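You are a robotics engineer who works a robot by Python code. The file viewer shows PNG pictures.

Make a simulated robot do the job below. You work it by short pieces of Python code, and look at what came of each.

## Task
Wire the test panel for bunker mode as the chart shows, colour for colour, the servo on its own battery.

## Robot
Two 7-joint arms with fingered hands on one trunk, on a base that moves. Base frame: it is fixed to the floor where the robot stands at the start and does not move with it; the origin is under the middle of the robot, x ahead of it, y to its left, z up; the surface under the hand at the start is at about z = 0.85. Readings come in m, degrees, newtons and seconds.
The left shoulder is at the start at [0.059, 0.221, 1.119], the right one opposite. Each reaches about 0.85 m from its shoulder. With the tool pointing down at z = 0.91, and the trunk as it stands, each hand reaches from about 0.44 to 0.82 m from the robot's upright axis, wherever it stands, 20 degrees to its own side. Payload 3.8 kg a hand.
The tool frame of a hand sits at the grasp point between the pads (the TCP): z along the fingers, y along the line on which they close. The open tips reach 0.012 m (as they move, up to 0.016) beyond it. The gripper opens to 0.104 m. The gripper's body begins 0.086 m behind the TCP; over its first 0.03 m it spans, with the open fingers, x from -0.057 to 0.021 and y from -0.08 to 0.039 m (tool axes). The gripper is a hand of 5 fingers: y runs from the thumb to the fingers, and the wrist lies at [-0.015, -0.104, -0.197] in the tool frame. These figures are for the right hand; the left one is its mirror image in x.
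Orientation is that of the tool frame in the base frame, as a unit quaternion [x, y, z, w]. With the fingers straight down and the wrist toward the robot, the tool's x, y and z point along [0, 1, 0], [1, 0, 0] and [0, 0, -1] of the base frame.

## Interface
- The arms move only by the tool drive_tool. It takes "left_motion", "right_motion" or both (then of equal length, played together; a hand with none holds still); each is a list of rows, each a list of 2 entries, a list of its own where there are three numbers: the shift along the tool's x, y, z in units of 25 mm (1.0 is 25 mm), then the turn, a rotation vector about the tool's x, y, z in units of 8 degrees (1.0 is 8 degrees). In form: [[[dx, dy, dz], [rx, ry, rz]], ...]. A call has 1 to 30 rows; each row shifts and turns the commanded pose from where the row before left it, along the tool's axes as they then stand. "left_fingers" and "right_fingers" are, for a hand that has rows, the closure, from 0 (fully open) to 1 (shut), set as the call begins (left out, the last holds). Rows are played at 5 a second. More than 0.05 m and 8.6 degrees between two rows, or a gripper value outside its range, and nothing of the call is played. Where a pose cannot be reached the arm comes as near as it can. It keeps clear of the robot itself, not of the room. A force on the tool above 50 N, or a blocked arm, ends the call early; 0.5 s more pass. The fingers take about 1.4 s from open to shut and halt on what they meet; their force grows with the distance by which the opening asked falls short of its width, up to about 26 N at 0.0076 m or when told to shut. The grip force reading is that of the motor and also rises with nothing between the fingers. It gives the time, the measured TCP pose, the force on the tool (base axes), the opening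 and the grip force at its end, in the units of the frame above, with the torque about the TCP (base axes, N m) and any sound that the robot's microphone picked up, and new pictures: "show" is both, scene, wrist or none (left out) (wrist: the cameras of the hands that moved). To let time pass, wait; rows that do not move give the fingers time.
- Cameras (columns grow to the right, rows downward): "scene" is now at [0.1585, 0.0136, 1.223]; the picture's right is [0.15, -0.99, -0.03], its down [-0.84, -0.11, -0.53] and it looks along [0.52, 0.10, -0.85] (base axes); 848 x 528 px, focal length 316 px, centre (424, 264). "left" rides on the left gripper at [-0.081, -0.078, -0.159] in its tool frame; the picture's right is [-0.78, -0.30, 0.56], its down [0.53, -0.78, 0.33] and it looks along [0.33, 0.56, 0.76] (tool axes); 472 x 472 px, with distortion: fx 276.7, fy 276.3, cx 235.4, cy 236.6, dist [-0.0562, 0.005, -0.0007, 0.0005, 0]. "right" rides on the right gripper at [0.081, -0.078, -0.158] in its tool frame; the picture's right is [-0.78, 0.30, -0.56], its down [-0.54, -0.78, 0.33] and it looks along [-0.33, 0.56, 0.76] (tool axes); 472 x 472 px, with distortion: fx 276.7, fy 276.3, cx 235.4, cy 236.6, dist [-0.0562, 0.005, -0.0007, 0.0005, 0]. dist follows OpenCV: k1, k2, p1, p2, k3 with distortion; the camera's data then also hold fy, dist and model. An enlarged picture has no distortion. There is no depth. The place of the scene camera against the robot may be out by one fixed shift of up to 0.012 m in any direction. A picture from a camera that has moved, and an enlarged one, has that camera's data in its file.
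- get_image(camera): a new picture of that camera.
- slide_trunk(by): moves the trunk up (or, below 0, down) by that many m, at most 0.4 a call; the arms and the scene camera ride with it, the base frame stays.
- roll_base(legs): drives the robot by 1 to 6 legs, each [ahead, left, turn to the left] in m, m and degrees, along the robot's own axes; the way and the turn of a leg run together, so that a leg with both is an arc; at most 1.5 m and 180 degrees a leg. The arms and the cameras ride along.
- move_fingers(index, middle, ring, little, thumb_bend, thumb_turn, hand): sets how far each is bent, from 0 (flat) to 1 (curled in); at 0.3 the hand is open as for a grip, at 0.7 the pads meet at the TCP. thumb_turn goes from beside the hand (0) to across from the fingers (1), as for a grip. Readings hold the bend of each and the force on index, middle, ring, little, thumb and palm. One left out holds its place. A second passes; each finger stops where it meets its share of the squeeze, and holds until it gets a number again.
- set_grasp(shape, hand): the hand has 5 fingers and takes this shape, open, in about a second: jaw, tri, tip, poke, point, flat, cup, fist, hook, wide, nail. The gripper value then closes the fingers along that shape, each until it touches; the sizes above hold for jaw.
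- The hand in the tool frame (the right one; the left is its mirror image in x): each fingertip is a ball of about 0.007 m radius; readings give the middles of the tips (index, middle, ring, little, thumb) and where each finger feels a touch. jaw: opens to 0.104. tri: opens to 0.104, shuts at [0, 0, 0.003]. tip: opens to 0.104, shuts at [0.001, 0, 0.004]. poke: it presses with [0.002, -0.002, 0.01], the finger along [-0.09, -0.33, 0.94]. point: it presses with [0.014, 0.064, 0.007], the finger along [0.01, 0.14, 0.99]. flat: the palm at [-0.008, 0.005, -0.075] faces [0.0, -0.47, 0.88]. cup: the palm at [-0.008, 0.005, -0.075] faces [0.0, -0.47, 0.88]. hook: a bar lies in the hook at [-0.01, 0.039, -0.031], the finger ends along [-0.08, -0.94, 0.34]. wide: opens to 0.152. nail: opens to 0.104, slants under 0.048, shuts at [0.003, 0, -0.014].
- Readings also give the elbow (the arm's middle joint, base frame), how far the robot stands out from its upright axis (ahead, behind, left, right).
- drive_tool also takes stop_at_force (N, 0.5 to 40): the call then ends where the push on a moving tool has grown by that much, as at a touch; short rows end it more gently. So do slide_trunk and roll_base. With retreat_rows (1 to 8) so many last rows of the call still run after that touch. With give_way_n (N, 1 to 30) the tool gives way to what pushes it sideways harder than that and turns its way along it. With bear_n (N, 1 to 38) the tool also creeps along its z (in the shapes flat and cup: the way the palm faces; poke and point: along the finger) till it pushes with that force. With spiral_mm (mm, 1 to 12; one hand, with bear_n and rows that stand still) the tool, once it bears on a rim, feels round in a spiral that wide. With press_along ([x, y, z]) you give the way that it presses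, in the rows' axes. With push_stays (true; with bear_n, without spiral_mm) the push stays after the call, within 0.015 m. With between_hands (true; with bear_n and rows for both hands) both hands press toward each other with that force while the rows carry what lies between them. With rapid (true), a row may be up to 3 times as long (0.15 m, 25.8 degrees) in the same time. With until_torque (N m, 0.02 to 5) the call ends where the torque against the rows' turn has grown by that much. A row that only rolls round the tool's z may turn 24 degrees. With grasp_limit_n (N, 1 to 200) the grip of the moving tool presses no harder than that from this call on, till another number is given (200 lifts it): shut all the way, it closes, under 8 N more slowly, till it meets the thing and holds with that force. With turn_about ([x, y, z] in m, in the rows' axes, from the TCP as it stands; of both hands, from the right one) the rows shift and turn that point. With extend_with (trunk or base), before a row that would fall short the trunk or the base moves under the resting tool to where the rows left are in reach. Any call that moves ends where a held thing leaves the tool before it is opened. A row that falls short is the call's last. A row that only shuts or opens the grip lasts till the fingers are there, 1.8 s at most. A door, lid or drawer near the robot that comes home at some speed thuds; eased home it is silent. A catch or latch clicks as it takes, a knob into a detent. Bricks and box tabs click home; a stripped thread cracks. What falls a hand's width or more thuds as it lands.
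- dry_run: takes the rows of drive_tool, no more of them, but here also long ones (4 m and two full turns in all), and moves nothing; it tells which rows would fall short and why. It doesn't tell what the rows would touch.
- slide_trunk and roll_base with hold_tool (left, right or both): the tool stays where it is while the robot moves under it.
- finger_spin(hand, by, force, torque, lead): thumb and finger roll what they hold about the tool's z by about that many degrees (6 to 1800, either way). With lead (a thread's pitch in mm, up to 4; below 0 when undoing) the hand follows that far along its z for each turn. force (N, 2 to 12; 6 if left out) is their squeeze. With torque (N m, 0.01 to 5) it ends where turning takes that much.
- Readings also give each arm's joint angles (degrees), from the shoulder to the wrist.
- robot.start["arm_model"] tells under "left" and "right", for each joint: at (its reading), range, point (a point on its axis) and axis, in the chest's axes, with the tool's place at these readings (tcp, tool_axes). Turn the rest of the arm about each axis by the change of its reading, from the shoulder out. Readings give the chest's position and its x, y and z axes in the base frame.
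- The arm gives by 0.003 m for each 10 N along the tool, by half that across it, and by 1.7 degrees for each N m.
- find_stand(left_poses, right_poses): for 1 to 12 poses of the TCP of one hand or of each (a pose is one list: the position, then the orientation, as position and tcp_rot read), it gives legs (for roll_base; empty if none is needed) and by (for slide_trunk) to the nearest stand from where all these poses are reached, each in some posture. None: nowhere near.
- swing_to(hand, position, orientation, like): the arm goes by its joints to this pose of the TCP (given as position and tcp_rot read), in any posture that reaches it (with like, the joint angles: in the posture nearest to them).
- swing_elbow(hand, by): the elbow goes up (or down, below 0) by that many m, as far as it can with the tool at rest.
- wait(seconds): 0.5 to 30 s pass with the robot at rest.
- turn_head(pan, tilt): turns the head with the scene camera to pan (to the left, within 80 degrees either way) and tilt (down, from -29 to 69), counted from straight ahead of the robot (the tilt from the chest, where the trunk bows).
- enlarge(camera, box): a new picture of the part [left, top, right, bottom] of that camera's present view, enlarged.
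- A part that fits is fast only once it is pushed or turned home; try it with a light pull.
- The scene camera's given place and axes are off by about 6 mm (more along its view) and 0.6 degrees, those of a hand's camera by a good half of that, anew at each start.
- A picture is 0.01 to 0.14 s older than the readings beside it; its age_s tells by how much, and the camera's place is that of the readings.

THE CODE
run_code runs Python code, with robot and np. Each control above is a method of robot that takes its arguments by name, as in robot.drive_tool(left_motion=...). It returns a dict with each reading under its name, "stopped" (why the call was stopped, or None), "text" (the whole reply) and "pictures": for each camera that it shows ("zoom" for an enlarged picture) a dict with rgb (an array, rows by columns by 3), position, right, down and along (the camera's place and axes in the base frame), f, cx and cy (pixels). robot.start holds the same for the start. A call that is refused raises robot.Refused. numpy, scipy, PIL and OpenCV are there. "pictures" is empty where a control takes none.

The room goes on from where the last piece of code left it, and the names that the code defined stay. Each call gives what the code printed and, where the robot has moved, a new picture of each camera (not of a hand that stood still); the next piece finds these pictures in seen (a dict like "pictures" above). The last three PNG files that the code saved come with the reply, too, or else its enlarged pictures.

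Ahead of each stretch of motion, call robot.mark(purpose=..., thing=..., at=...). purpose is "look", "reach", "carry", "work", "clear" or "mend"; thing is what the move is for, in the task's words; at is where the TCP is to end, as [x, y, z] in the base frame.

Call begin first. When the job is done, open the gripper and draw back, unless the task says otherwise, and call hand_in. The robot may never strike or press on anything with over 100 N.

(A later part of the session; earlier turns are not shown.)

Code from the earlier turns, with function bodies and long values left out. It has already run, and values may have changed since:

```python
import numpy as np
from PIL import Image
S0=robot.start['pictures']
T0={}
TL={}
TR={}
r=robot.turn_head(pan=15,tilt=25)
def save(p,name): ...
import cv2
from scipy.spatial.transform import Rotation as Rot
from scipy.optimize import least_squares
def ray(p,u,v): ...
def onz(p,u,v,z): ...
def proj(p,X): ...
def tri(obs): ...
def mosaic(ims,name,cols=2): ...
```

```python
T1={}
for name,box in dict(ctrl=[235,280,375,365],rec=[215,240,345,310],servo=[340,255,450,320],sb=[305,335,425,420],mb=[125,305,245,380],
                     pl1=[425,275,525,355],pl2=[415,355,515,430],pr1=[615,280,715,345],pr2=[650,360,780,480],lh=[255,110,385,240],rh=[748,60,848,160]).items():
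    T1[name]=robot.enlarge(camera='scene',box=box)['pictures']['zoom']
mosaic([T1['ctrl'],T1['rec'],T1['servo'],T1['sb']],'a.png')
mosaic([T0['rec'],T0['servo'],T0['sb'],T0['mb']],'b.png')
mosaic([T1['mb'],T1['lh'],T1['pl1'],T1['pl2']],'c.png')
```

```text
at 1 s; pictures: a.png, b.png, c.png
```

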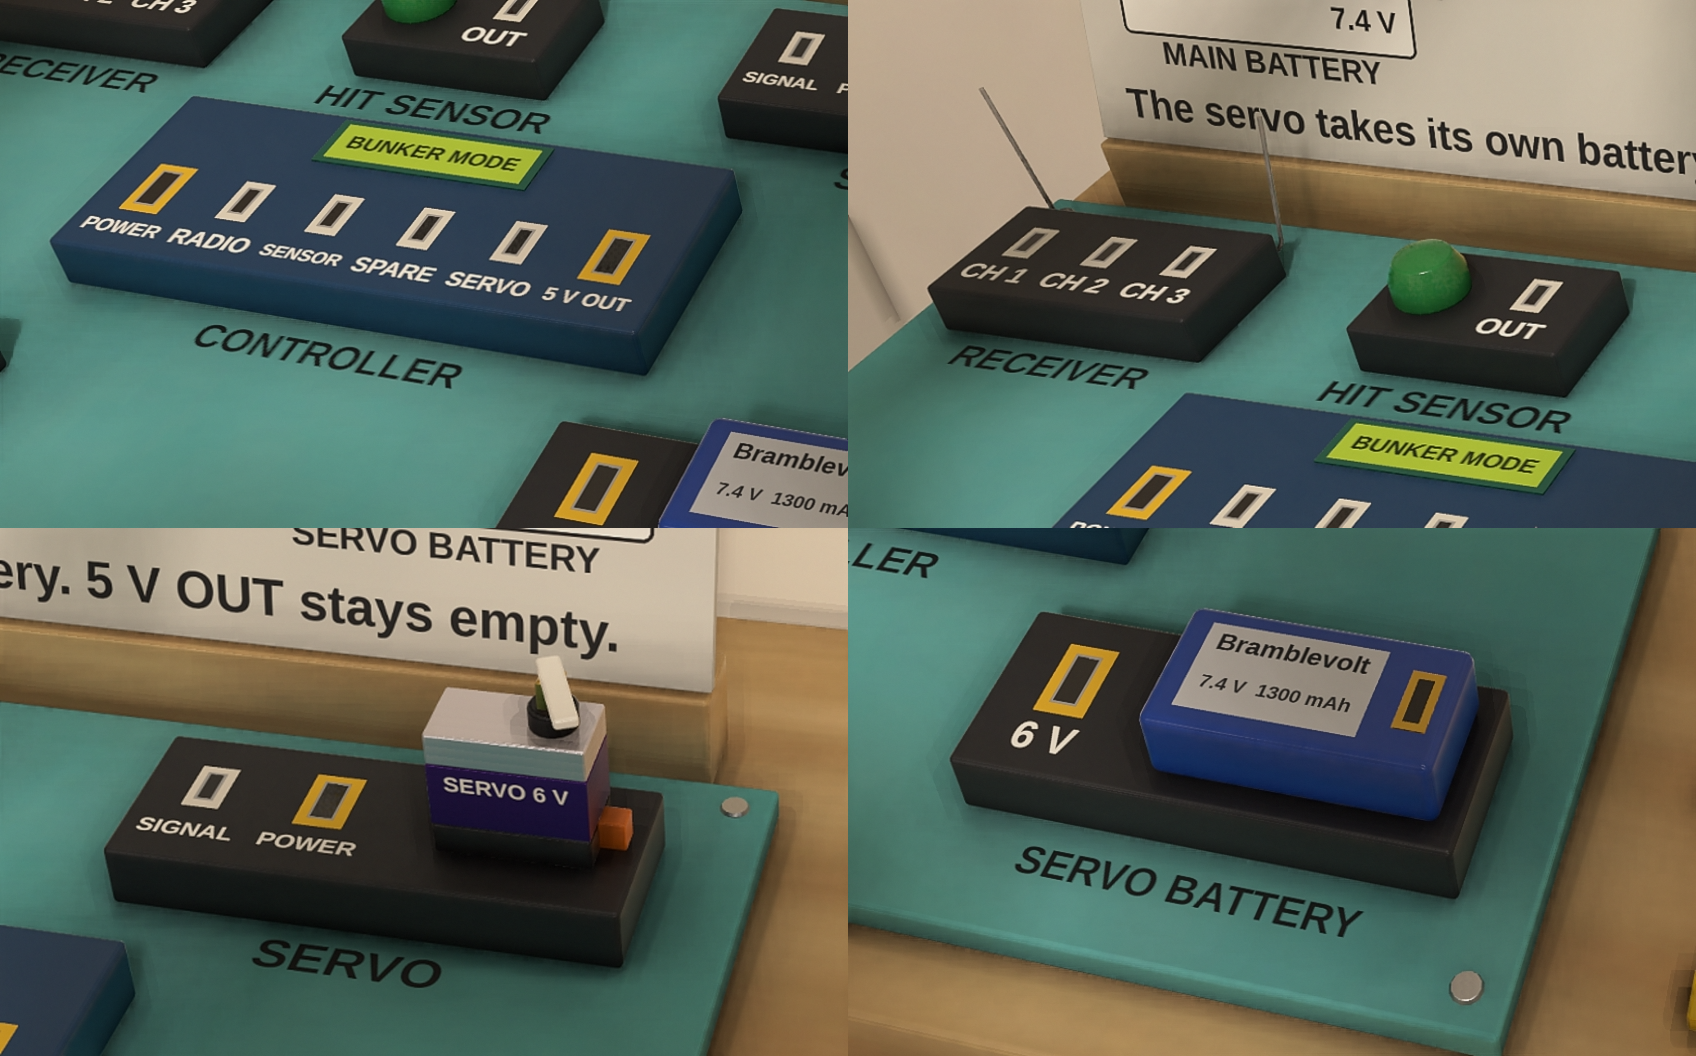

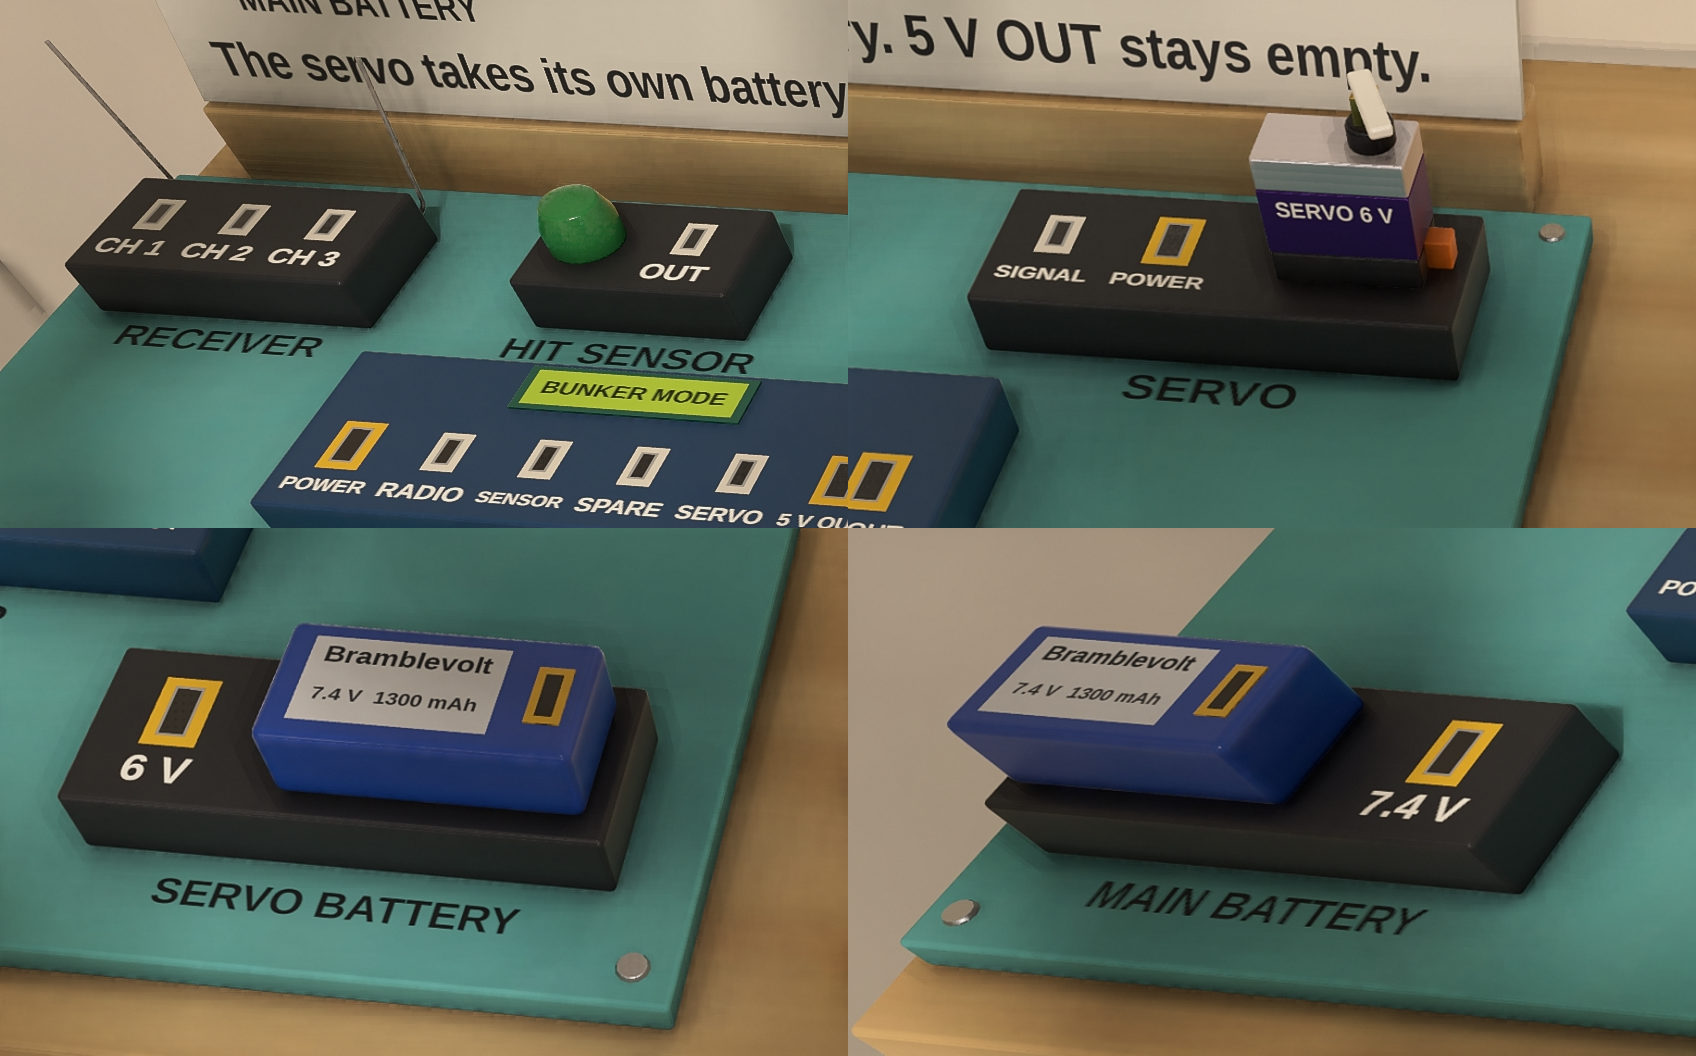

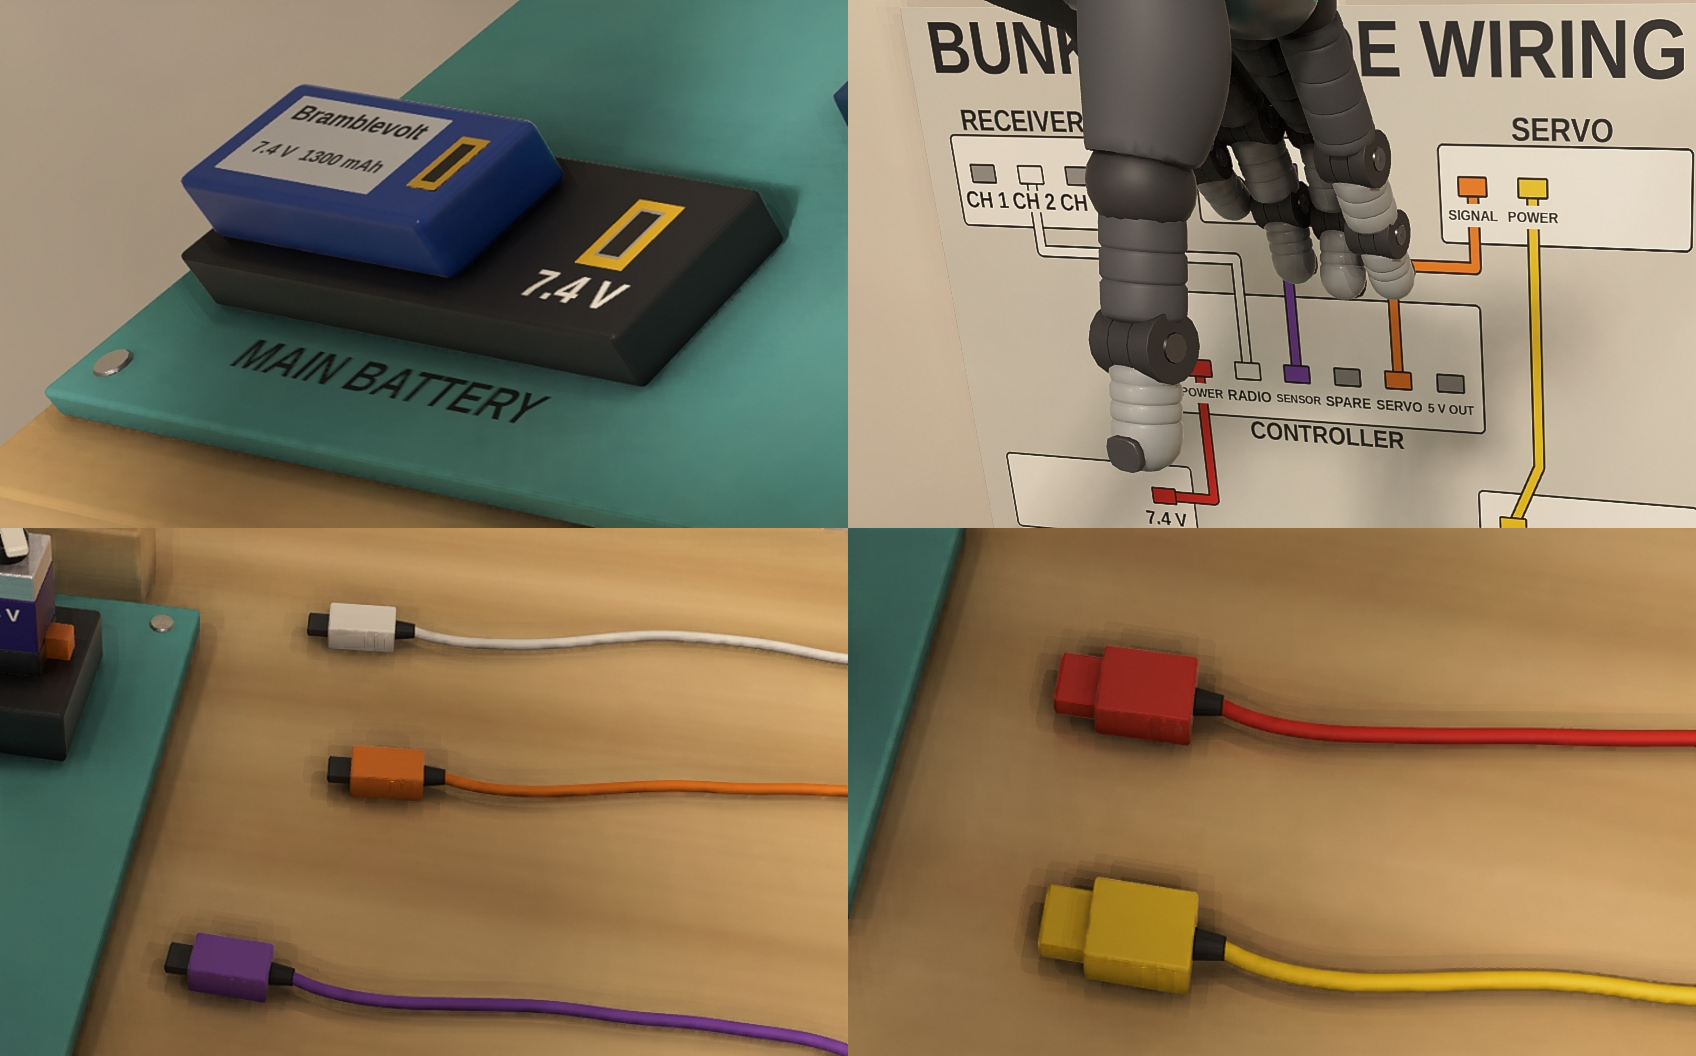

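```python
def meta(p): return {k:v for k,v in p.items() if k!='rgb'}
def sock_centre(p,u,v,rad=60):
    im=p['rgb'].astype(np.float32); g=im[...,0]*0.6+im[...,1]*0.4
    x0=int(max(0,u-rad)); y0=int(max(0,v-rad)); sub=g[y0:int(v+rad),x0:int(u+rad)]
    sub=cv2.resize(sub,None,fx=4,fy=4,interpolation=cv2.INTER_CUBIC)
    cu,cv_=(u-x0+.5)*4-.5,(v-y0+.5)*4-.5
    dark=sub[int(cv_),int(cu)]; hi=np.percentile(sub,96)
    m=(sub>(dark+hi)/2).astype(np.uint8)
    cs,h=cv2.findContours(m,cv2.RETR_EXTERNAL,cv2.CHAIN_APPROX_NONE)
    for c in cs:
        if cv2.pointPolygonTest(c,(cu,cv_),False)>0:
            M=cv2.moments(c); return (M['m10']/M['m00']+.5)/4-.5+x0,(M['m01']/M['m00']+.5)/4-.5+y0,c[:,0,:]/4+[x0,y0]
    return None
OBS=[]
def add(cam,p,name,u,v,s=1.0,ref=False,rad=60):
    if ref:
        r=sock_centre(p,u,v,rad)
        if r is None or np.hypot(r[0]-u,r[1]-v)>4: print('noref',name,u,v,None if r is None else r[:2])
        else: u,v=r[:2]; s=0.5
    OBS.append((cam,meta(p),name,u,v,s))
for p,L in [(T0['ctrl'],dict(POWER=(153,219),RADIO=(250,226),SENSOR=(347,233),SPARE=(445,240),SERVO=(544,247),V5=(644.5,255),SIGNAL=(805,40))),
            (T0['rec'],dict(CH1=(159,214),CH2=(244,219),CH3=(329,225),OUT=(693,239))),
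            (T0['servo'],dict(SPOW=(1173-848,241))),(T0['sb'],dict(V6=(180,712-528))),(T0['mb'],dict(V74=(1454-848,753-528))),
            (T1['ctrl'],dict(POWER=(158,188),RADIO=(245,201),SENSOR=(334,215),SPARE=(425,228),SERVO=(518,242),V5=(613,257))),
            (T1['rec'],dict(CH1=(1031-848,243),CH2=(1109-848,252),CH3=(1188-848,262),OUT=(1535-848,295))),
            (T1['servo'],dict(SIGNAL=(210,787-528),SPOW=(329,801-528))),(T1['sb'],dict(V6=(1076-848,680-528))),(T1['mb'],dict(V74=(630,235)))]:
    for n,(u,v) in L.items(): add('scene',p,n,u,v,ref=True)
for p,L in [(TL['a'],dict(SIGNAL=(245,178),SPOW=(287,152),OUT=(123.5,253),V5=(288.5,331.5),SERVO=(246.5,355),SPARE=(207,378),SENSOR=(169,399.5))),
            (TL['b'],dict(V6=(109,234.5))),(TL['d'],dict(V74=(743-472,644-472)))]:
    for n,(u,v) in L.items(): add('left',p,n,u,v,ref=True,rad=38)
# screws
add('scene',T0['servo'],'scrFR',1551-848,232.5); add('scene',T1['servo'],'scrFR',734.5,806.5-528); add('left',TL['a'],'scrFR',397.5,32.5)
add('scene',T0['sb'],'scrNR',632,966-528); add('scene',T1['sb'],'scrNR',1466-848,986-528); add('left',TL['b'],'scrNR',883.5-472,232.5)
add('scene',T0['mb'],'scrNL',960-848,911-528); add('scene',T1['mb'],'scrNL',113,361); add('left',TL['d'],'scrNL',607-472,844-472)
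def up(p,box,k=3):
    x0,y0,x1,y1=box; im=cv2.resize(p['rgb'][y0:y1,x0:x1],None,fx=k,fy=k,interpolation=cv2.INTER_CUBIC); return im
mosaic([TR['a'],TR['b'],TR['c'],TL['c']],'a.png')
mosaic([T1['pr1'],T1['pr2'],T1['rh']],'b.png')
lt=robot.enlarge(camera='left',box=[150,180,310,410])['pictures']['zoom']
rt=robot.enlarge(camera='right',box=[160,180,320,410])['pictures']['zoom']
mosaic([lt,rt],'c.png')
```

```text
at 1 s; pictures: a.png, b.png, c.png
```

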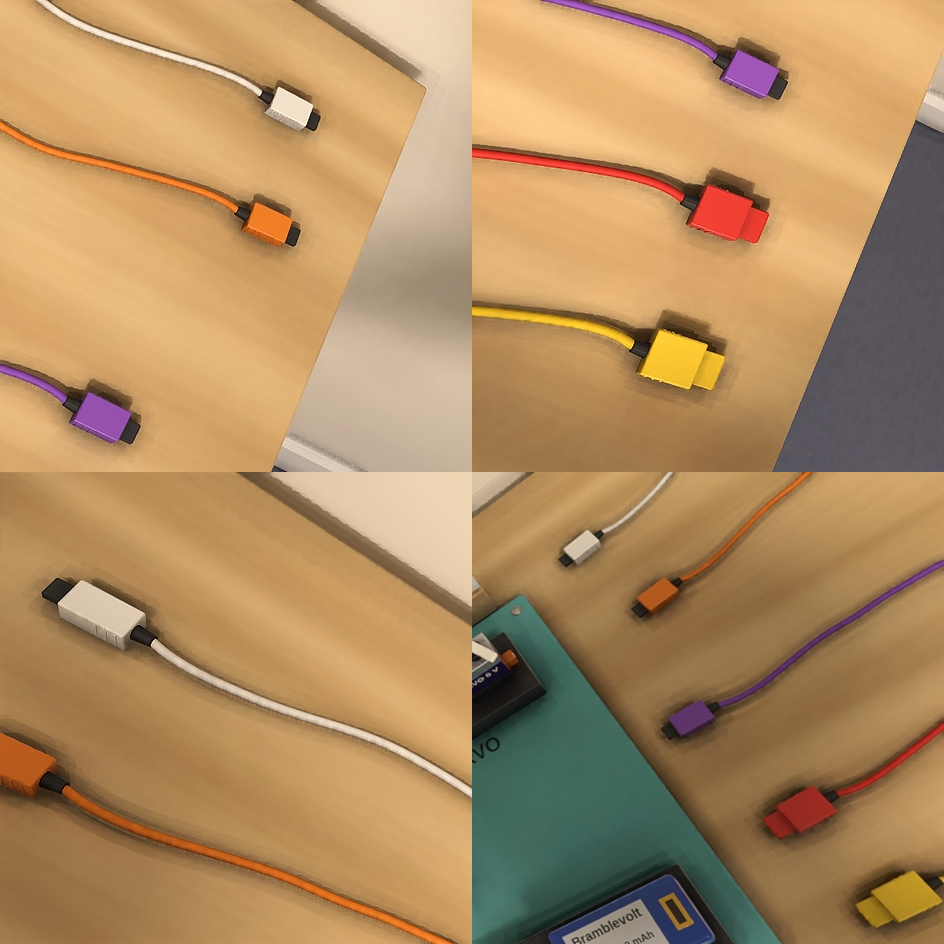

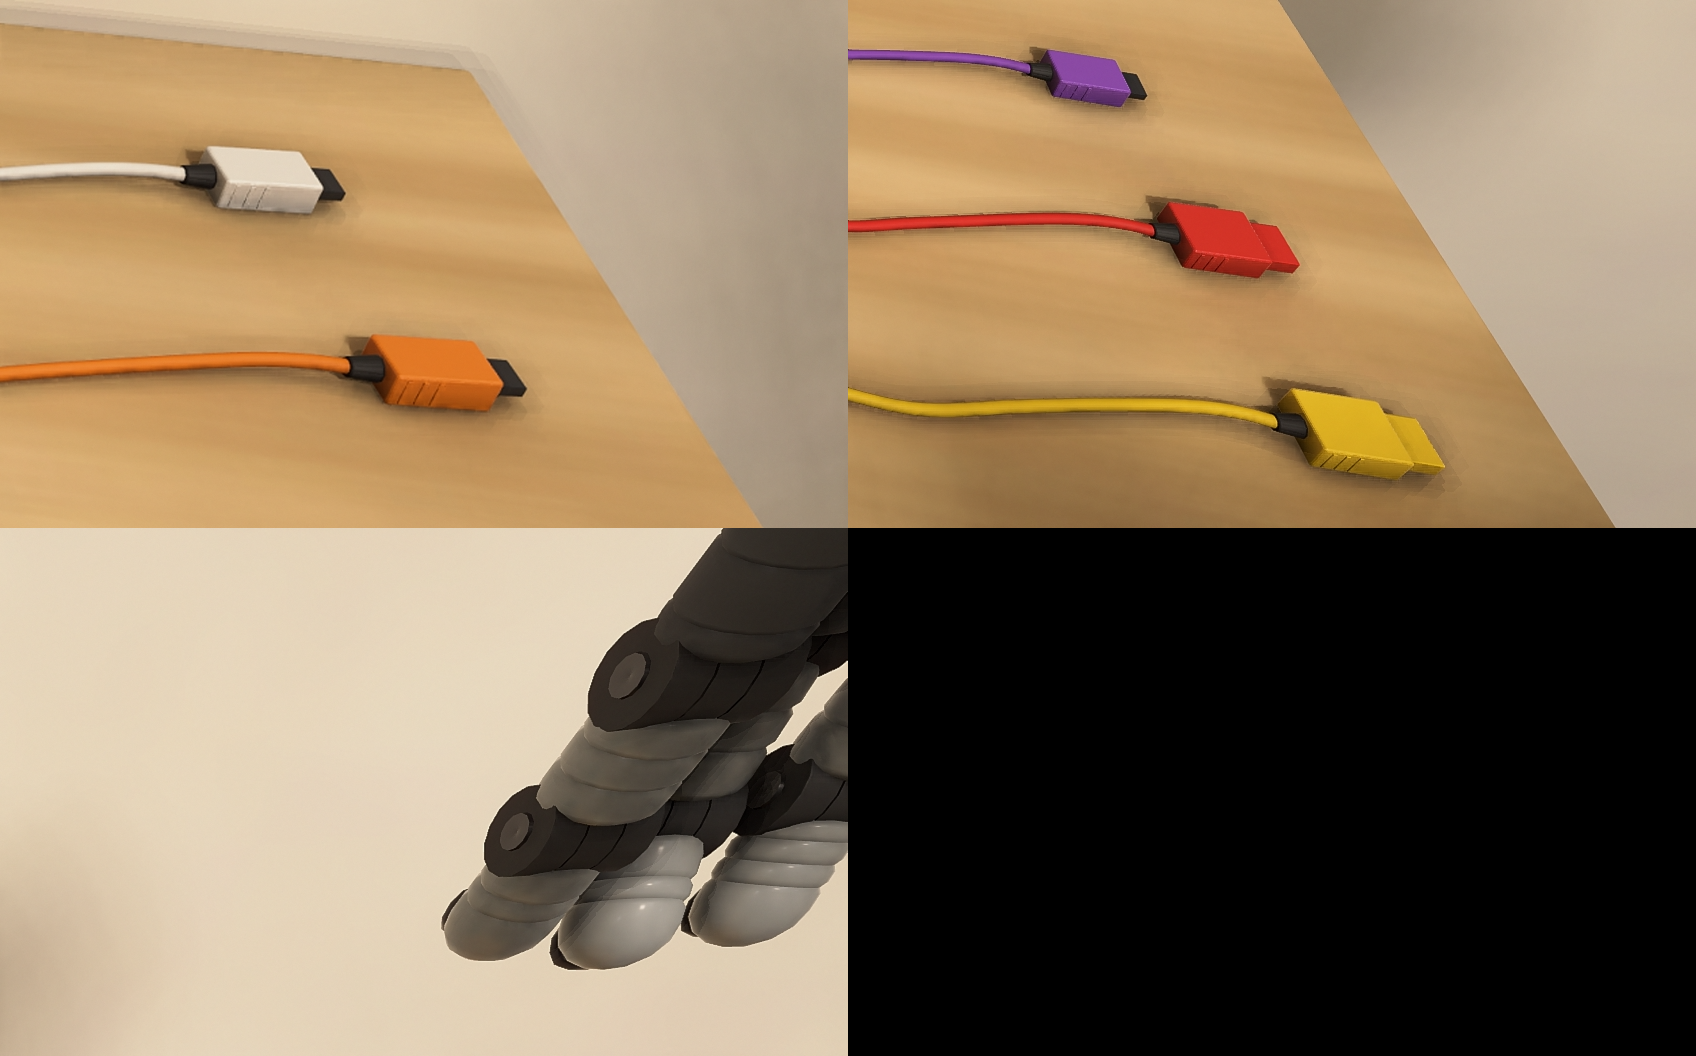

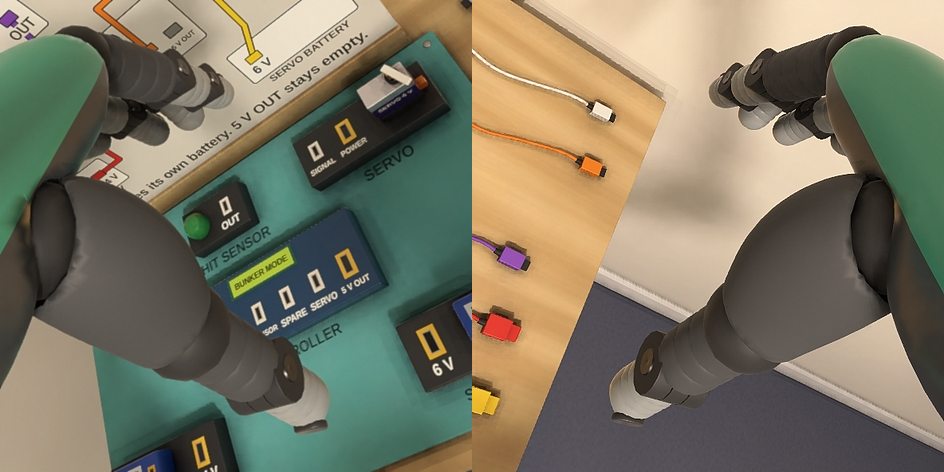

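```python
for cam,p,L in [('scene',T0['pl1'],dict(bWL=(448,121),bOL=(479,261),bPL=(337,453))),('scene',T0['pl2'],dict(bRL=(386,183),bYL=(393,385))),
 ('scene',T0['pr1'],dict(bWR=(295,90),bOR=(377,212),bPR=(345,463))),('scene',T0['pr2'],dict(bRR=(314,207),bYR=(411,408))),
 ('scene',T1['pl1'],dict(bWL=(415,103),bOL=(445,249),bPL=(293,449))),('scene',T1['pl2'],dict(bRL=(375,177),bYL=(377,420))),
 ('scene',T1['pr1'],dict(bWR=(185,175),bOR=(348,366))),('scene',T1['pr2'],dict(bPR=(183,70),bRR=(306,231),bYR=(429,423))),
 ('right',TR['a'],dict(bWR=(261,94),bOR=(237,210),bPR=(65,401))),('right',TR['b'],dict(bRR=(211,199),bYR=(161,346))),('right',TR['c'],dict(bWL=(153,169),bOL=(66,316))),
 ('left',TL['c'],dict(bWL=(131,60),bOL=(210,108),bPL=(247,233),bRL=(367,322)))]:
    for n,(u,v) in L.items(): add(cam,p,n,u,v,1.5)
def Rq(q): return Rot.from_quat(q).as_matrix()
def tips(r,h): return np.array(r[h+'_position'])+np.array(r[h+'_fingertips'])@Rq(r[h+'_tcp_rot']).T
FIX=[]  # cam, meta, X, u, v, sigma(px)
tl=tips(r,'left'); tr=tips(r,'right')
for X,(u,v) in [(tl[4],(299,437)),(tl[0],(544,276)),(tl[1],(495,277)),(tl[2],(447,262))]: FIX.append(('scene',meta(T1['lh']),X,u,v,6))
for X,(u,v) in [(tr[0],(502,387)),(tr[1],(622,392)),(tr[2],(752,374))]: FIX.append(('scene',meta(T1['rh']),X,u,v,14))
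print(proj(T1['lh'],tl)); print(proj(T1['rh'],tr)); print(proj(lt,tl)); print(proj(rt,tr))
for X,(u,v) in [(tl[4],(306,402)),(tl[0],(218,91)),(tl[1],(186,113))]: FIX.append(('left',meta(lt),X,u,v,4))
for X,(u,v) in [(tr[4],(160,394)),(tr[0],(252,92)),(tr[1],(284,113))]: FIX.append(('right',meta(rt),X,u,v,4))
CAL=dict(scene=np.zeros(9),left=np.zeros(9),right=np.zeros(9))
def corr(cam,p,c=None):
    c=CAL[cam] if c is None else c
    R=np.stack([p['right'],p['down'],p['along']],1)
    U,_,Vt=np.linalg.svd(R); R=U@Vt
    R2=R@Rot.from_rotvec(c[:3]).as_matrix()
    q=dict(p); q['position']=np.array(p['position'])+R@c[3:6]+c[6:9]; q['right'],q['down'],q['along']=R2.T
    return q
SOCK=['POWER','RADIO','SENSOR','SPARE','SERVO','V5','SIGNAL','SPOW','CH1','CH2','CH3','OUT','V6','V74']
PT={}
def bundle(verbose=True):
    names=sorted({o[2] for o in OBS}); idx={n:i for i,n in enumerate(names)}
    X0=[]
    for n in names:
        if n in PT: X0.append(PT[n]); continue
        o=[o for o in OBS if o[2]==n][0]; X0.append(onz(corr(o[0],o[1]),o[3],o[4],0.87))
    cams=['scene','left','right']
    x0=np.concatenate([CAL[c] for c in cams]+[np.ravel(X0)])
    groups={}
    for o in OBS: groups.setdefault((o[0],id(o[1]['position']),o[1]['f'],o[1]['cx']),[]).append(o)
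    def res(x,detail=False):
        C={c:x[9*i:9*i+9] for i,c in enumerate(cams)}; X=x[27:].reshape(-1,3); out=[]; D=[]
        for g in groups.values():
            q=corr(g[0][0],g[0][1],C[g[0][0]]); uv=proj(q,X[[idx[o[2]] for o in g]])
            e=(uv-np.array([[o[3],o[4]] for o in g])); s=np.array([o[5] for o in g])[:,None]
            out.append((e/np.sqrt(s**2+(q['f']*0.0004)**2)).ravel()); D+=[(o[0],o[2],ee) for o,ee in zip(g,e)]
        for cam,p,Xf,u,v,s in FIX:
            e=proj(corr(cam,p,C[cam]),Xf)[0]-[u,v]; out.append(e/s); D.append((cam,'fix',e))
        out.append(C['scene']/np.array([.007]*3+[.003,.003,.005]+[.005]*3))
        for c in cams[1:]: out.append(C[c]/np.array([.004]*3+[.002,.002,.003]+[1e-5]*3))
        for G,s in [([n for n in SOCK if n in idx],.0002),([n for n in names if n.startswith('scr')],.0002),
                  ([n for n in names if n[0]=='b' and n[1] in 'WOP' and len(n)==3],.0004),([n for n in names if n[0]=='b' and n[1] in 'RY' and len(n)==3],.0004)]:
            z=X[[idx[n] for n in G],2]; out.append((z-z.mean())/s)
        return D if detail else np.concatenate(out)
    s=least_squares(res,x0,x_scale=0.001,loss='soft_l1',f_scale=2)
    for i,c in enumerate(cams): CAL[c]=s.x[9*i:9*i+9]
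    for n in names: PT[n]=s.x[27:].reshape(-1,3)[idx[n]]
    if verbose:
        for c in cams: print(c,np.degrees(CAL[c][:3]),CAL[c][3:]*1000)
        print('cost',s.cost,len(s.fun))
        print([(a,b,np.round(e,1).tolist()) for a,b,e in res(s.x,True) if np.linalg.norm(e)>2.5])
bundle()
for n in PT: print(n,PT[n])
```

```text
[[511.4239 286.2857]
 [463.3777 287.2431]
 [413.7582 265.736 ]
 [347.2071 208.5033]
 [254.1641 452.0588]]
[[ 455.3733  397.1458]
 [ 570.6414  403.5288]
 [ 726.0938  377.2081]
 [ 927.1696  255.1908]
 [1146.9088  622.3024]]
[[223.8827  81.9871]
 [194.006  104.6406]
 [155.0766 118.7348]
 [ 97.7068 132.105 ]
 [313.8359 394.6573]]
[[244.144   84.8319]
 [274.4276 106.817 ]
 [313.6085 127.3811]
 [369.161  134.8915]
 [151.8154 394.3853]]
scene [ 0.3796  0.1561 -0.2519] [-1.9843  6.1799 -7.7744  3.7265 10.0779 -3.6122]
left [ 0.0367 -0.1864 -0.0692] [ 2.3154 -4.1265 -4.1722  0.     -0.0001  0.    ]
right [ 0.0501 -0.384  -0.2367] [-1.2335 -2.0035 -6.2921 -0.      0.0001  0.    ]
cost 20.43130715620299 234
[('scene', 'fix', [-1.5, -4.1]), ('scene', 'fix', [-0.2, -7.9]), ('scene', 'fix', [-6.2, 1.9]), ('scene', 'fix', [18.9, -6.1]), ('left', 'fix', [2.5, 1.9]), ('left', 'fix', [5.3, 1.8]), ('right', 'fix', [1.3, -3.4]), ('right', 'fix', [-4.2, -0.6])]
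CH1 [0.6093 0.5749 0.8732]
CH2 [0.61   0.5447 0.8732]
CH3 [0.6108 0.5144 0.8732]
OUT [0.6179 0.3906 0.8732]
POWER [0.5114 0.4515 0.8732]
RADIO [0.5122 0.4213 0.8732]
SENSOR [0.513  0.3911 0.8732]
SERVO [0.5145 0.3306 0.8732]
SIGNAL [0.6164 0.2858 0.8732]
SPARE [0.5137 0.3609 0.8732]
SPOW [0.6172 0.2535 0.8732]
V5 [0.5152 0.3004 0.8732]
V6 [0.4394 0.2653 0.8732]
V74 [0.434  0.4828 0.8732]
bOL [0.6128 0.0659 0.8509]
bOR [ 0.6467 -0.2322  0.851 ]
bPL [0.5317 0.0945 0.851 ]
bPR [ 0.5359 -0.2056  0.8511]
bRL [0.4618 0.0778 0.8517]
bRR [ 0.4818 -0.2214  0.8516]
bWL [0.6753 0.0826 0.851 ]
bWR [ 0.7059 -0.2162  0.851 ]
bYL [0.4094 0.0686 0.8517]
bYR [ 0.4293 -0.231   0.8517]
scrFR [0.6574 0.1577 0.8558]
scrNL [0.3852 0.5941 0.8558]
scrNR [0.3959 0.1512 0.8558]
at 1 s; pictures: none, as the robot has not moved
```

```python
def Z(p,u,v,z,cam='scene'): return onz(corr(cam,p),u,v,z)
def TRI(*obs): return tri([(corr(c,p),u,v) for c,p,u,v in obs])
zt=0.8455
# yellow left plug, T0 pl2: top corners, front bottom corners
for zz in (0.857,):
    print('yellow top',[Z(T0['pl2'],u,v,zz) for u,v in [(269,335),(367,339),(363,403),(262,398)]])
    print('yellow bottom',[Z(T0['pl2'],u,v,zt) for u,v in [(264,421),(360,426)]])
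    print('yellow nose',[Z(T0['pl2'],u,v,0.8545) for u,v in [(226,345),(220,393)]])
print('orange top',[Z(T0['pl1'],u,v,.856) for u,v in [(390,234),(458,236),(458,266),(387,264)]])
print('orange bottom',[Z(T0['pl1'],u,v,zt) for u,v in [(387,285),(457,287)]])
print('orange nose',[Z(T0['pl1'],u,v,0.853) for u,v in [(367,247),(365,264)]])
print('orangeR top',[Z(T1['pr1'],u,v,.856) for u,v in [(372,335),(474,340),(504,381),(396,375)]])
print('orangeR bot',[Z(T1['pr1'],u,v,zt) for u,v in [(385,404),(489,411)]])
print('orangeR nose',[Z(T1['pr1'],u,v,.853) for u,v in [(509,361),(526,385)]],Z(T1['pr1'],521,396,.849))
print('yelR top',[Z(T1['pr2'],u-848,v,.857) for u,v in [(1293,389),(1378,402),(1413,464),(1323,450)]])
print('yelR bot',[Z(T1['pr2'],u-848,v,zt) for u,v in [(1311,465),(1399,480)]])
print('yelR nose',[Z(T1['pr2'],u-848,v,.8545) for u,v in [(1417,418),(1445,466)]],Z(T1['pr2'],1437-848,474,.8485))
zs=0.8732
print('V6 outer',[Z(T1['sb'],u-848,v-528,zs) for u,v in [(1068,644),(1119,652),(1086,718),(1033,709)]])
print('V6 inner',[Z(T1['sb'],u-848,v-528,zs) for u,v in [(1077,656),(1101,659),(1076,705),(1052,701)]])
print('SIG outer',[Z(T1['servo'],u,v-528,zs) for u,v in [(201,765),(240,769),(220,809),(181,805)]])
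print('SIG inner',[Z(T1['servo'],u,v-528,zs) for u,v in [(210,774),(223,776),(211,799),(198,797)]])
print('servo top NL',TRI(('scene',T0['servo'],1250-848,157),('scene',T1['servo'],423,736-528),('left',TL['a'],322,124)))
print('horn far',TRI(('scene',T0['servo'],1359-848,72),('scene',T1['servo'],549,659-528),('left',TL['a'],338,65)))
print('horn near',TRI(('scene',T0['servo'],1381-848,131),('scene',T1['servo'],566,722-528),('left',TL['a'],374,82)))
print('sbatt label',TRI(('scene',T0['sb'],284,718-528),('scene',T1['sb'],1171-848,704-528),('left',TL['b'],653-472,230)))
print('mbatt label',TRI(('scene',T0['mb'],1155-848,724-528),('scene',T1['mb'],368,194),('left',TL['d'],636-472,736-472)))
print('dome',TRI(('scene',T0['rec'],582,222),('scene',T1['rec'],1429-848,275),('left',TL['a'],85,281)))
print('ant tip R',TRI(('scene',T0['rec'],362,58),('scene',T1['rec'],1258-848,112)),'L',TRI(('scene',T0['rec'],48,41),('scene',T1['rec'],983-848,89)))
print('ant base',Z(T1['rec'],1281-848,248,0.865),Z(T1['rec'],1052-848,209,0.873))
print('chart corner',TRI(('scene',T0['servo'],1522-848,119),('scene',T1['servo'],714,692-528),('left',TL['a'],361,7)))
print('chart corner L',TRI(('scene',T0['rec'],205,100),('scene',T1['rec'],1104-848,137)))
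sc=S0['scene']
print('table',[Z(sc,u,v,zt) for u,v in [(71,243),(709,304),(639,115)]])
print('panel',[Z(sc,u,v,.855) for u,v in [(79,228),(375,256),(404,131)]])
print('floor',[Z(sc,u,v,0) for u,v in [(270,281),(232,366),(130,500),(848,338),(560,308)]])
print('sb',[Z(T1['sb'],u-848,v-528,.890) for u,v in [(1197,609),(1474,653),(1437,768),(1141,718)]])
print('mb',[Z(T1['mb'],u,v,.890) for u,v in [(298,85),(531,122),(419,226),(182,180)]])
print('servo',[Z(T1['servo'],u,v-528,.910) for u,v in [(445,688),(605,704),(586,753),(423,736)]])
print('ctrl',[Z(T1['ctrl'],u,v,zs) for u,v in [(194,97),(735,170),(636,336),(51,240)]])
```

```text
yellow top [array([0.4144, 0.0948, 0.857 ]), array([0.4161, 0.0748, 0.857 ]), array([0.4003, 0.0732, 0.857 ]), array([0.3988, 0.0934, 0.857 ])]
yellow bottom [array([0.4009, 0.0942, 0.8455]), array([0.4024, 0.0744, 0.8455])]
yellow nose [array([0.4125, 0.1036, 0.8545]), array([0.4005, 0.1026, 0.8545])]
orange top [array([0.6149, 0.0919, 0.856 ]), array([0.6164, 0.0725, 0.856 ]), array([0.6036, 0.071 , 0.856 ]), array([0.602 , 0.0909, 0.856 ])]
orange bottom [array([0.6059, 0.0916, 0.8455]), array([0.6075, 0.0715, 0.8455])]
orange nose [array([0.6123, 0.0982, 0.853 ]), array([0.6049, 0.0977, 0.853 ])]
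orangeR top [array([ 0.6519, -0.2365,  0.856 ]), array([ 0.6547, -0.2561,  0.856 ]), array([ 0.6429, -0.2577,  0.856 ]), array([ 0.6402, -0.2374,  0.856 ])]
orangeR bot [array([ 0.6427, -0.2396,  0.8455]), array([ 0.6451, -0.2594,  0.8455])]
orangeR nose [array([ 0.6531, -0.263 ,  0.853 ]), array([ 0.6462, -0.2638,  0.853 ])] [ 0.6471 -0.2646  0.849 ]
yelR top [array([ 0.4366, -0.2354,  0.857 ]), array([ 0.4379, -0.2549,  0.857 ]), array([ 0.4226, -0.2555,  0.857 ]), array([ 0.4211, -0.2356,  0.857 ])]
yelR bot [array([ 0.4233, -0.2387,  0.8455]), array([ 0.4245, -0.2585,  0.8455])]
yelR nose [array([ 0.4373, -0.2643,  0.8545]), array([ 0.4255, -0.2648,  0.8545])] [ 0.4266 -0.2663  0.8485]
V6 outer [array([0.4492, 0.2727, 0.8732]), array([0.4498, 0.259 , 0.8732]), array([0.4299, 0.2575, 0.8732]), array([0.4294, 0.2714, 0.8732])]
V6 inner [array([0.4463, 0.2687, 0.8732]), array([0.4468, 0.2623, 0.8732]), array([0.4328, 0.2617, 0.8732]), array([0.4326, 0.268 , 0.8732])]
SIG outer [array([0.6244, 0.2918, 0.8732]), array([0.6249, 0.2811, 0.8732]), array([0.6084, 0.2797, 0.8732]), array([0.6079, 0.2902, 0.8732])]
SIG inner [array([0.6214, 0.288 , 0.8732]), array([0.6213, 0.2843, 0.8732]), array([0.6117, 0.2836, 0.8732]), array([0.6118, 0.2872, 0.8732])]
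servo top NL (array([0.5976, 0.2176, 0.914 ]), [0.00035332555197339953, 4.760134019645176e-05, 0.000399227918919609])
horn far (array([0.617 , 0.192 , 0.9264]), [0.0001278263632896833, 0.0002569934100747179, 0.000314507612273363])
horn near (array([0.5956, 0.181 , 0.9253]), [0.00023541542805772807, 0.0002905210020919775, 0.0005217342835205944])
sbatt label (array([0.4269, 0.2302, 0.8901]), [0.00026004843304914746, 0.00026177003492806053, 0.0004654383698038124])
mbatt label (array([0.4165, 0.5296, 0.8942]), [0.0001450845456067023, 0.00017921315424246313, 0.00031543076936938646])
dome (array([0.6102, 0.4214, 0.8821]), [0.00043431168020024394, 0.00021610153159244146, 0.00023262623767170704])
ant tip R (array([0.6614, 0.5143, 0.8999]), [0.0006060981341793267, 0.0006060981341794179]) L (array([0.632 , 0.5943, 0.9172]), [9.813283588147705e-05, 9.813283588143983e-05])
ant base [0.6336 0.4981 0.865 ] [0.6282 0.5822 0.873 ]
chart corner (array([0.6734, 0.1668, 0.8799]), [0.00018937487473540712, 0.0004477345815310078, 0.0002585622700590675])
chart corner L (array([0.6644, 0.5879, 0.8787]), [0.00019330613396673985, 0.0001933061339667034])
table [array([0.3529, 0.6067, 0.8455]), array([ 0.3783, -0.3041,  0.8455]), array([ 0.7917, -0.3012,  0.8455])]
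panel [array([0.3753, 0.6012, 0.855 ]), array([0.3865, 0.1372, 0.855 ]), array([0.6722, 0.1488, 0.855 ])]
floor [array([0.7337, 0.8381, 0.    ]), array([0.3555, 0.8303, 0.    ]), array([-0.0837,  0.9551,  0.    ]), array([ 0.805 , -1.5171,  0.    ]), array([ 0.7795, -0.4299,  0.    ])]
sb [array([0.4539, 0.2367, 0.89  ]), array([0.4563, 0.1667, 0.89  ]), array([0.4242, 0.1645, 0.89  ]), array([0.4216, 0.2354, 0.89  ])]
mb [array([0.4451, 0.5858, 0.89  ]), array([0.4474, 0.5164, 0.89  ]), array([0.4139, 0.5141, 0.89  ]), array([0.413 , 0.5837, 0.89  ])]
servo [array([0.6221, 0.2208, 0.91  ]), array([0.6237, 0.1807, 0.91  ]), array([0.6042, 0.1799, 0.91  ]), array([0.6026, 0.2197, 0.91  ])]
ctrl [array([0.5517, 0.4695, 0.8732]), array([0.5568, 0.2818, 0.8732]), array([0.4887, 0.2796, 0.8732]), array([0.4852, 0.4681, 0.8732])]
at 1 s; pictures: none, as the robot has not moved
```

```python
robot.mark(purpose='reach',thing='cable plugs',at=[0.4643,0.2368,1.1316])
r=robot.set_grasp(shape='tip',hand='left')
robot.mark(purpose='reach',thing='cable plugs',at=[0.497,-0.2067,1.1834])
r=robot.set_grasp(shape='tip',hand='right')
for h in ('left','right'):
    print(h,r[h+'_bend'],r[h+'_fingertips'],r[h+'_gripper_width'])
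a=robot.enlarge(camera='scene',box=[100,0,440,240])['pictures']['zoom']
```

```text
left [0.31, 0.93, 0.95, 0.96, 0.3, 0.97] [[0.0002, 0.0578, 0.0013], [0.0092, -0.004, -0.0475], [0.0248, -0.0071, -0.0553], [0.0367, -0.0094, -0.0622], [0.0009, -0.06, 0.0012]] 0.0977
right [0.31, 0.9, 0.92, 0.92, 0.3, 0.97] [[0.0013, 0.0582, 0.0031], [-0.0091, -0.0039, -0.0424], [-0.0248, -0.0085, -0.0501], [-0.037, -0.0076, -0.0568], [0.0, -0.0583, 0.0024]] 0.103
at 4 s; pictures: scene, left, 043_zoom.png
```

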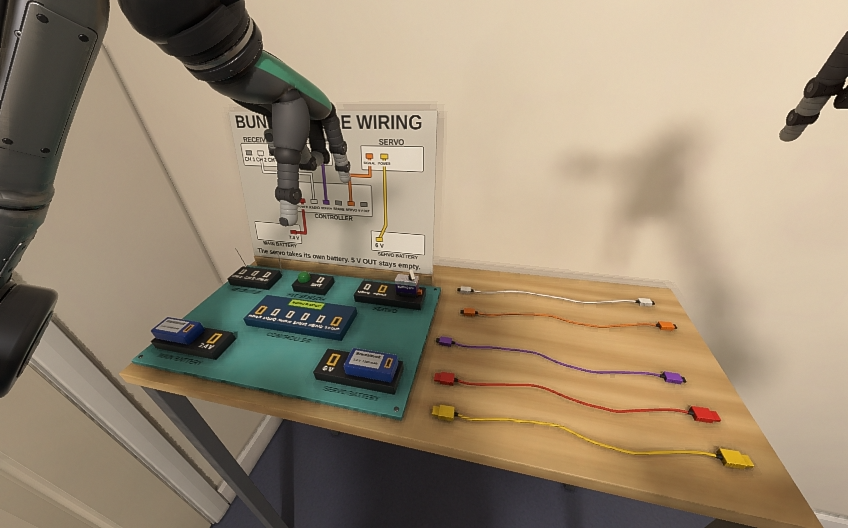

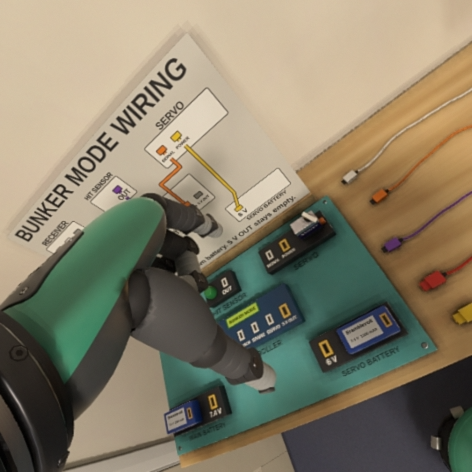

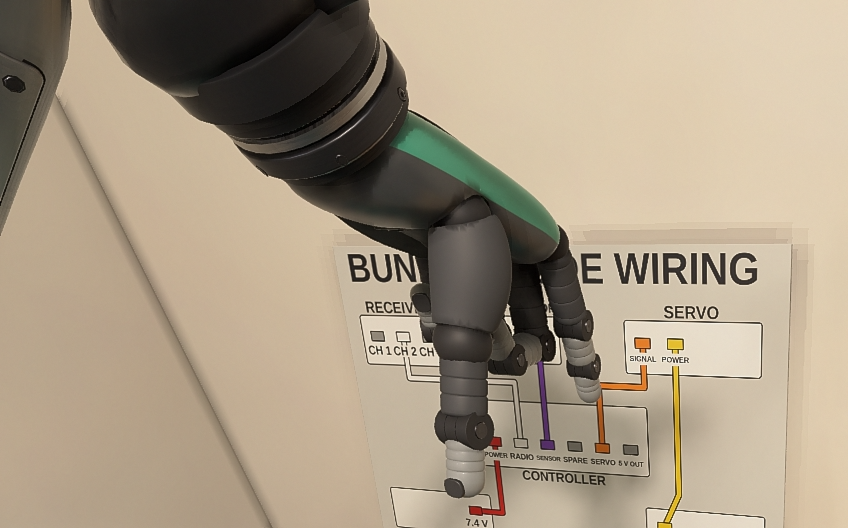

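```python
AM=robot.start['arm_model']
def fk_chest(h,q):
    m=AM[h]; R=np.eye(3); t=np.zeros(3); pts=[]; axes=[]
    for i in range(7):
        a=np.array(m['axis'][i]); a=a/np.linalg.norm(a); p=np.array(m['point'][i])
        pts.append(R@p+t); axes.append(R@a)
        Ri=Rot.from_rotvec(a*np.radians(q[i]-m['at'][i])).as_matrix()
        t=t+R@(p-Ri@p); R=R@Ri
    T=np.array(m['tool_axes']).T
    U,_,Vt=np.linalg.svd(T); T=U@Vt
    return R@np.array(m['tcp'])+t, R@T, np.array(pts), np.array(axes)
CP0=np.array(r['chest position']); CA0=np.array(r['chest axes']).T
def chest(stand):
    x,y,hd,dz=stand; Rz=Rot.from_euler('z',hd,degrees=True).as_matrix()
    return np.array([x,y,dz])+Rz@(CP0-[-0.0006,-0.0006,0]), Rz@CA0
def fk(h,q,stand):
    c,A=chest(stand); p,R,pts,ax=fk_chest(h,q); return c+A@p, A@R, c+pts@A.T, ax@A.T
for h in ('left','right'):
    p,R,pts,ax=fk(h,r[h+'_joint angles'],(0,0,-0.1,0)); print(p,Rot.from_matrix(R).as_quat()); print(pts); print('in tool',(pts-p)@R)
print(r['chest position'],r['right_position'],r['left_elbow'])
```

```text
[0.4646 0.2382 1.1314] [ 0.7075  0.7067  0.0003 -0.0005]
[[0.0604 0.1538 1.1192]
 [0.0605 0.2228 1.1192]
 [0.1107 0.2929 1.1037]
 [0.2465 0.448  1.0889]
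 [0.299  0.3969 1.1695]
 [0.3603 0.2532 1.3287]
 [0.3934 0.2532 1.2848]]
in tool [[-0.0849 -0.4041  0.0123]
 [-0.0159 -0.4041  0.0123]
 [ 0.0542 -0.354   0.0279]
 [ 0.2094 -0.2184  0.0429]
 [ 0.1585 -0.1658 -0.0379]
 [ 0.0151 -0.1044 -0.1972]
 [ 0.0151 -0.0713 -0.1534]]
[ 0.4978 -0.2062  1.1829] [ 0.708   0.7062 -0.0004 -0.0003]
[[ 0.06   -0.1504  1.1192]
 [ 0.0599 -0.2194  1.1192]
 [ 0.1203 -0.2828  1.12  ]
 [ 0.2756 -0.4169  1.1433]
 [ 0.3294 -0.3657  1.2232]
 [ 0.3936 -0.2208  1.3802]
 [ 0.4267 -0.221   1.3363]]
in tool [[ 0.0547 -0.4379  0.0642]
 [-0.0143 -0.4379  0.0642]
 [-0.0776 -0.3773  0.0634]
 [-0.2112 -0.2217  0.0399]
 [-0.1599 -0.1681 -0.0401]
 [-0.0149 -0.1044 -0.1972]
 [-0.015  -0.0713 -0.1533]]
[0.0205, 0.0012, 1.1258] [0.4969, -0.2067, 1.1834] [0.2446, 0.4472, 1.089]
at 4 s; pictures: none, as the robot has not moved
```

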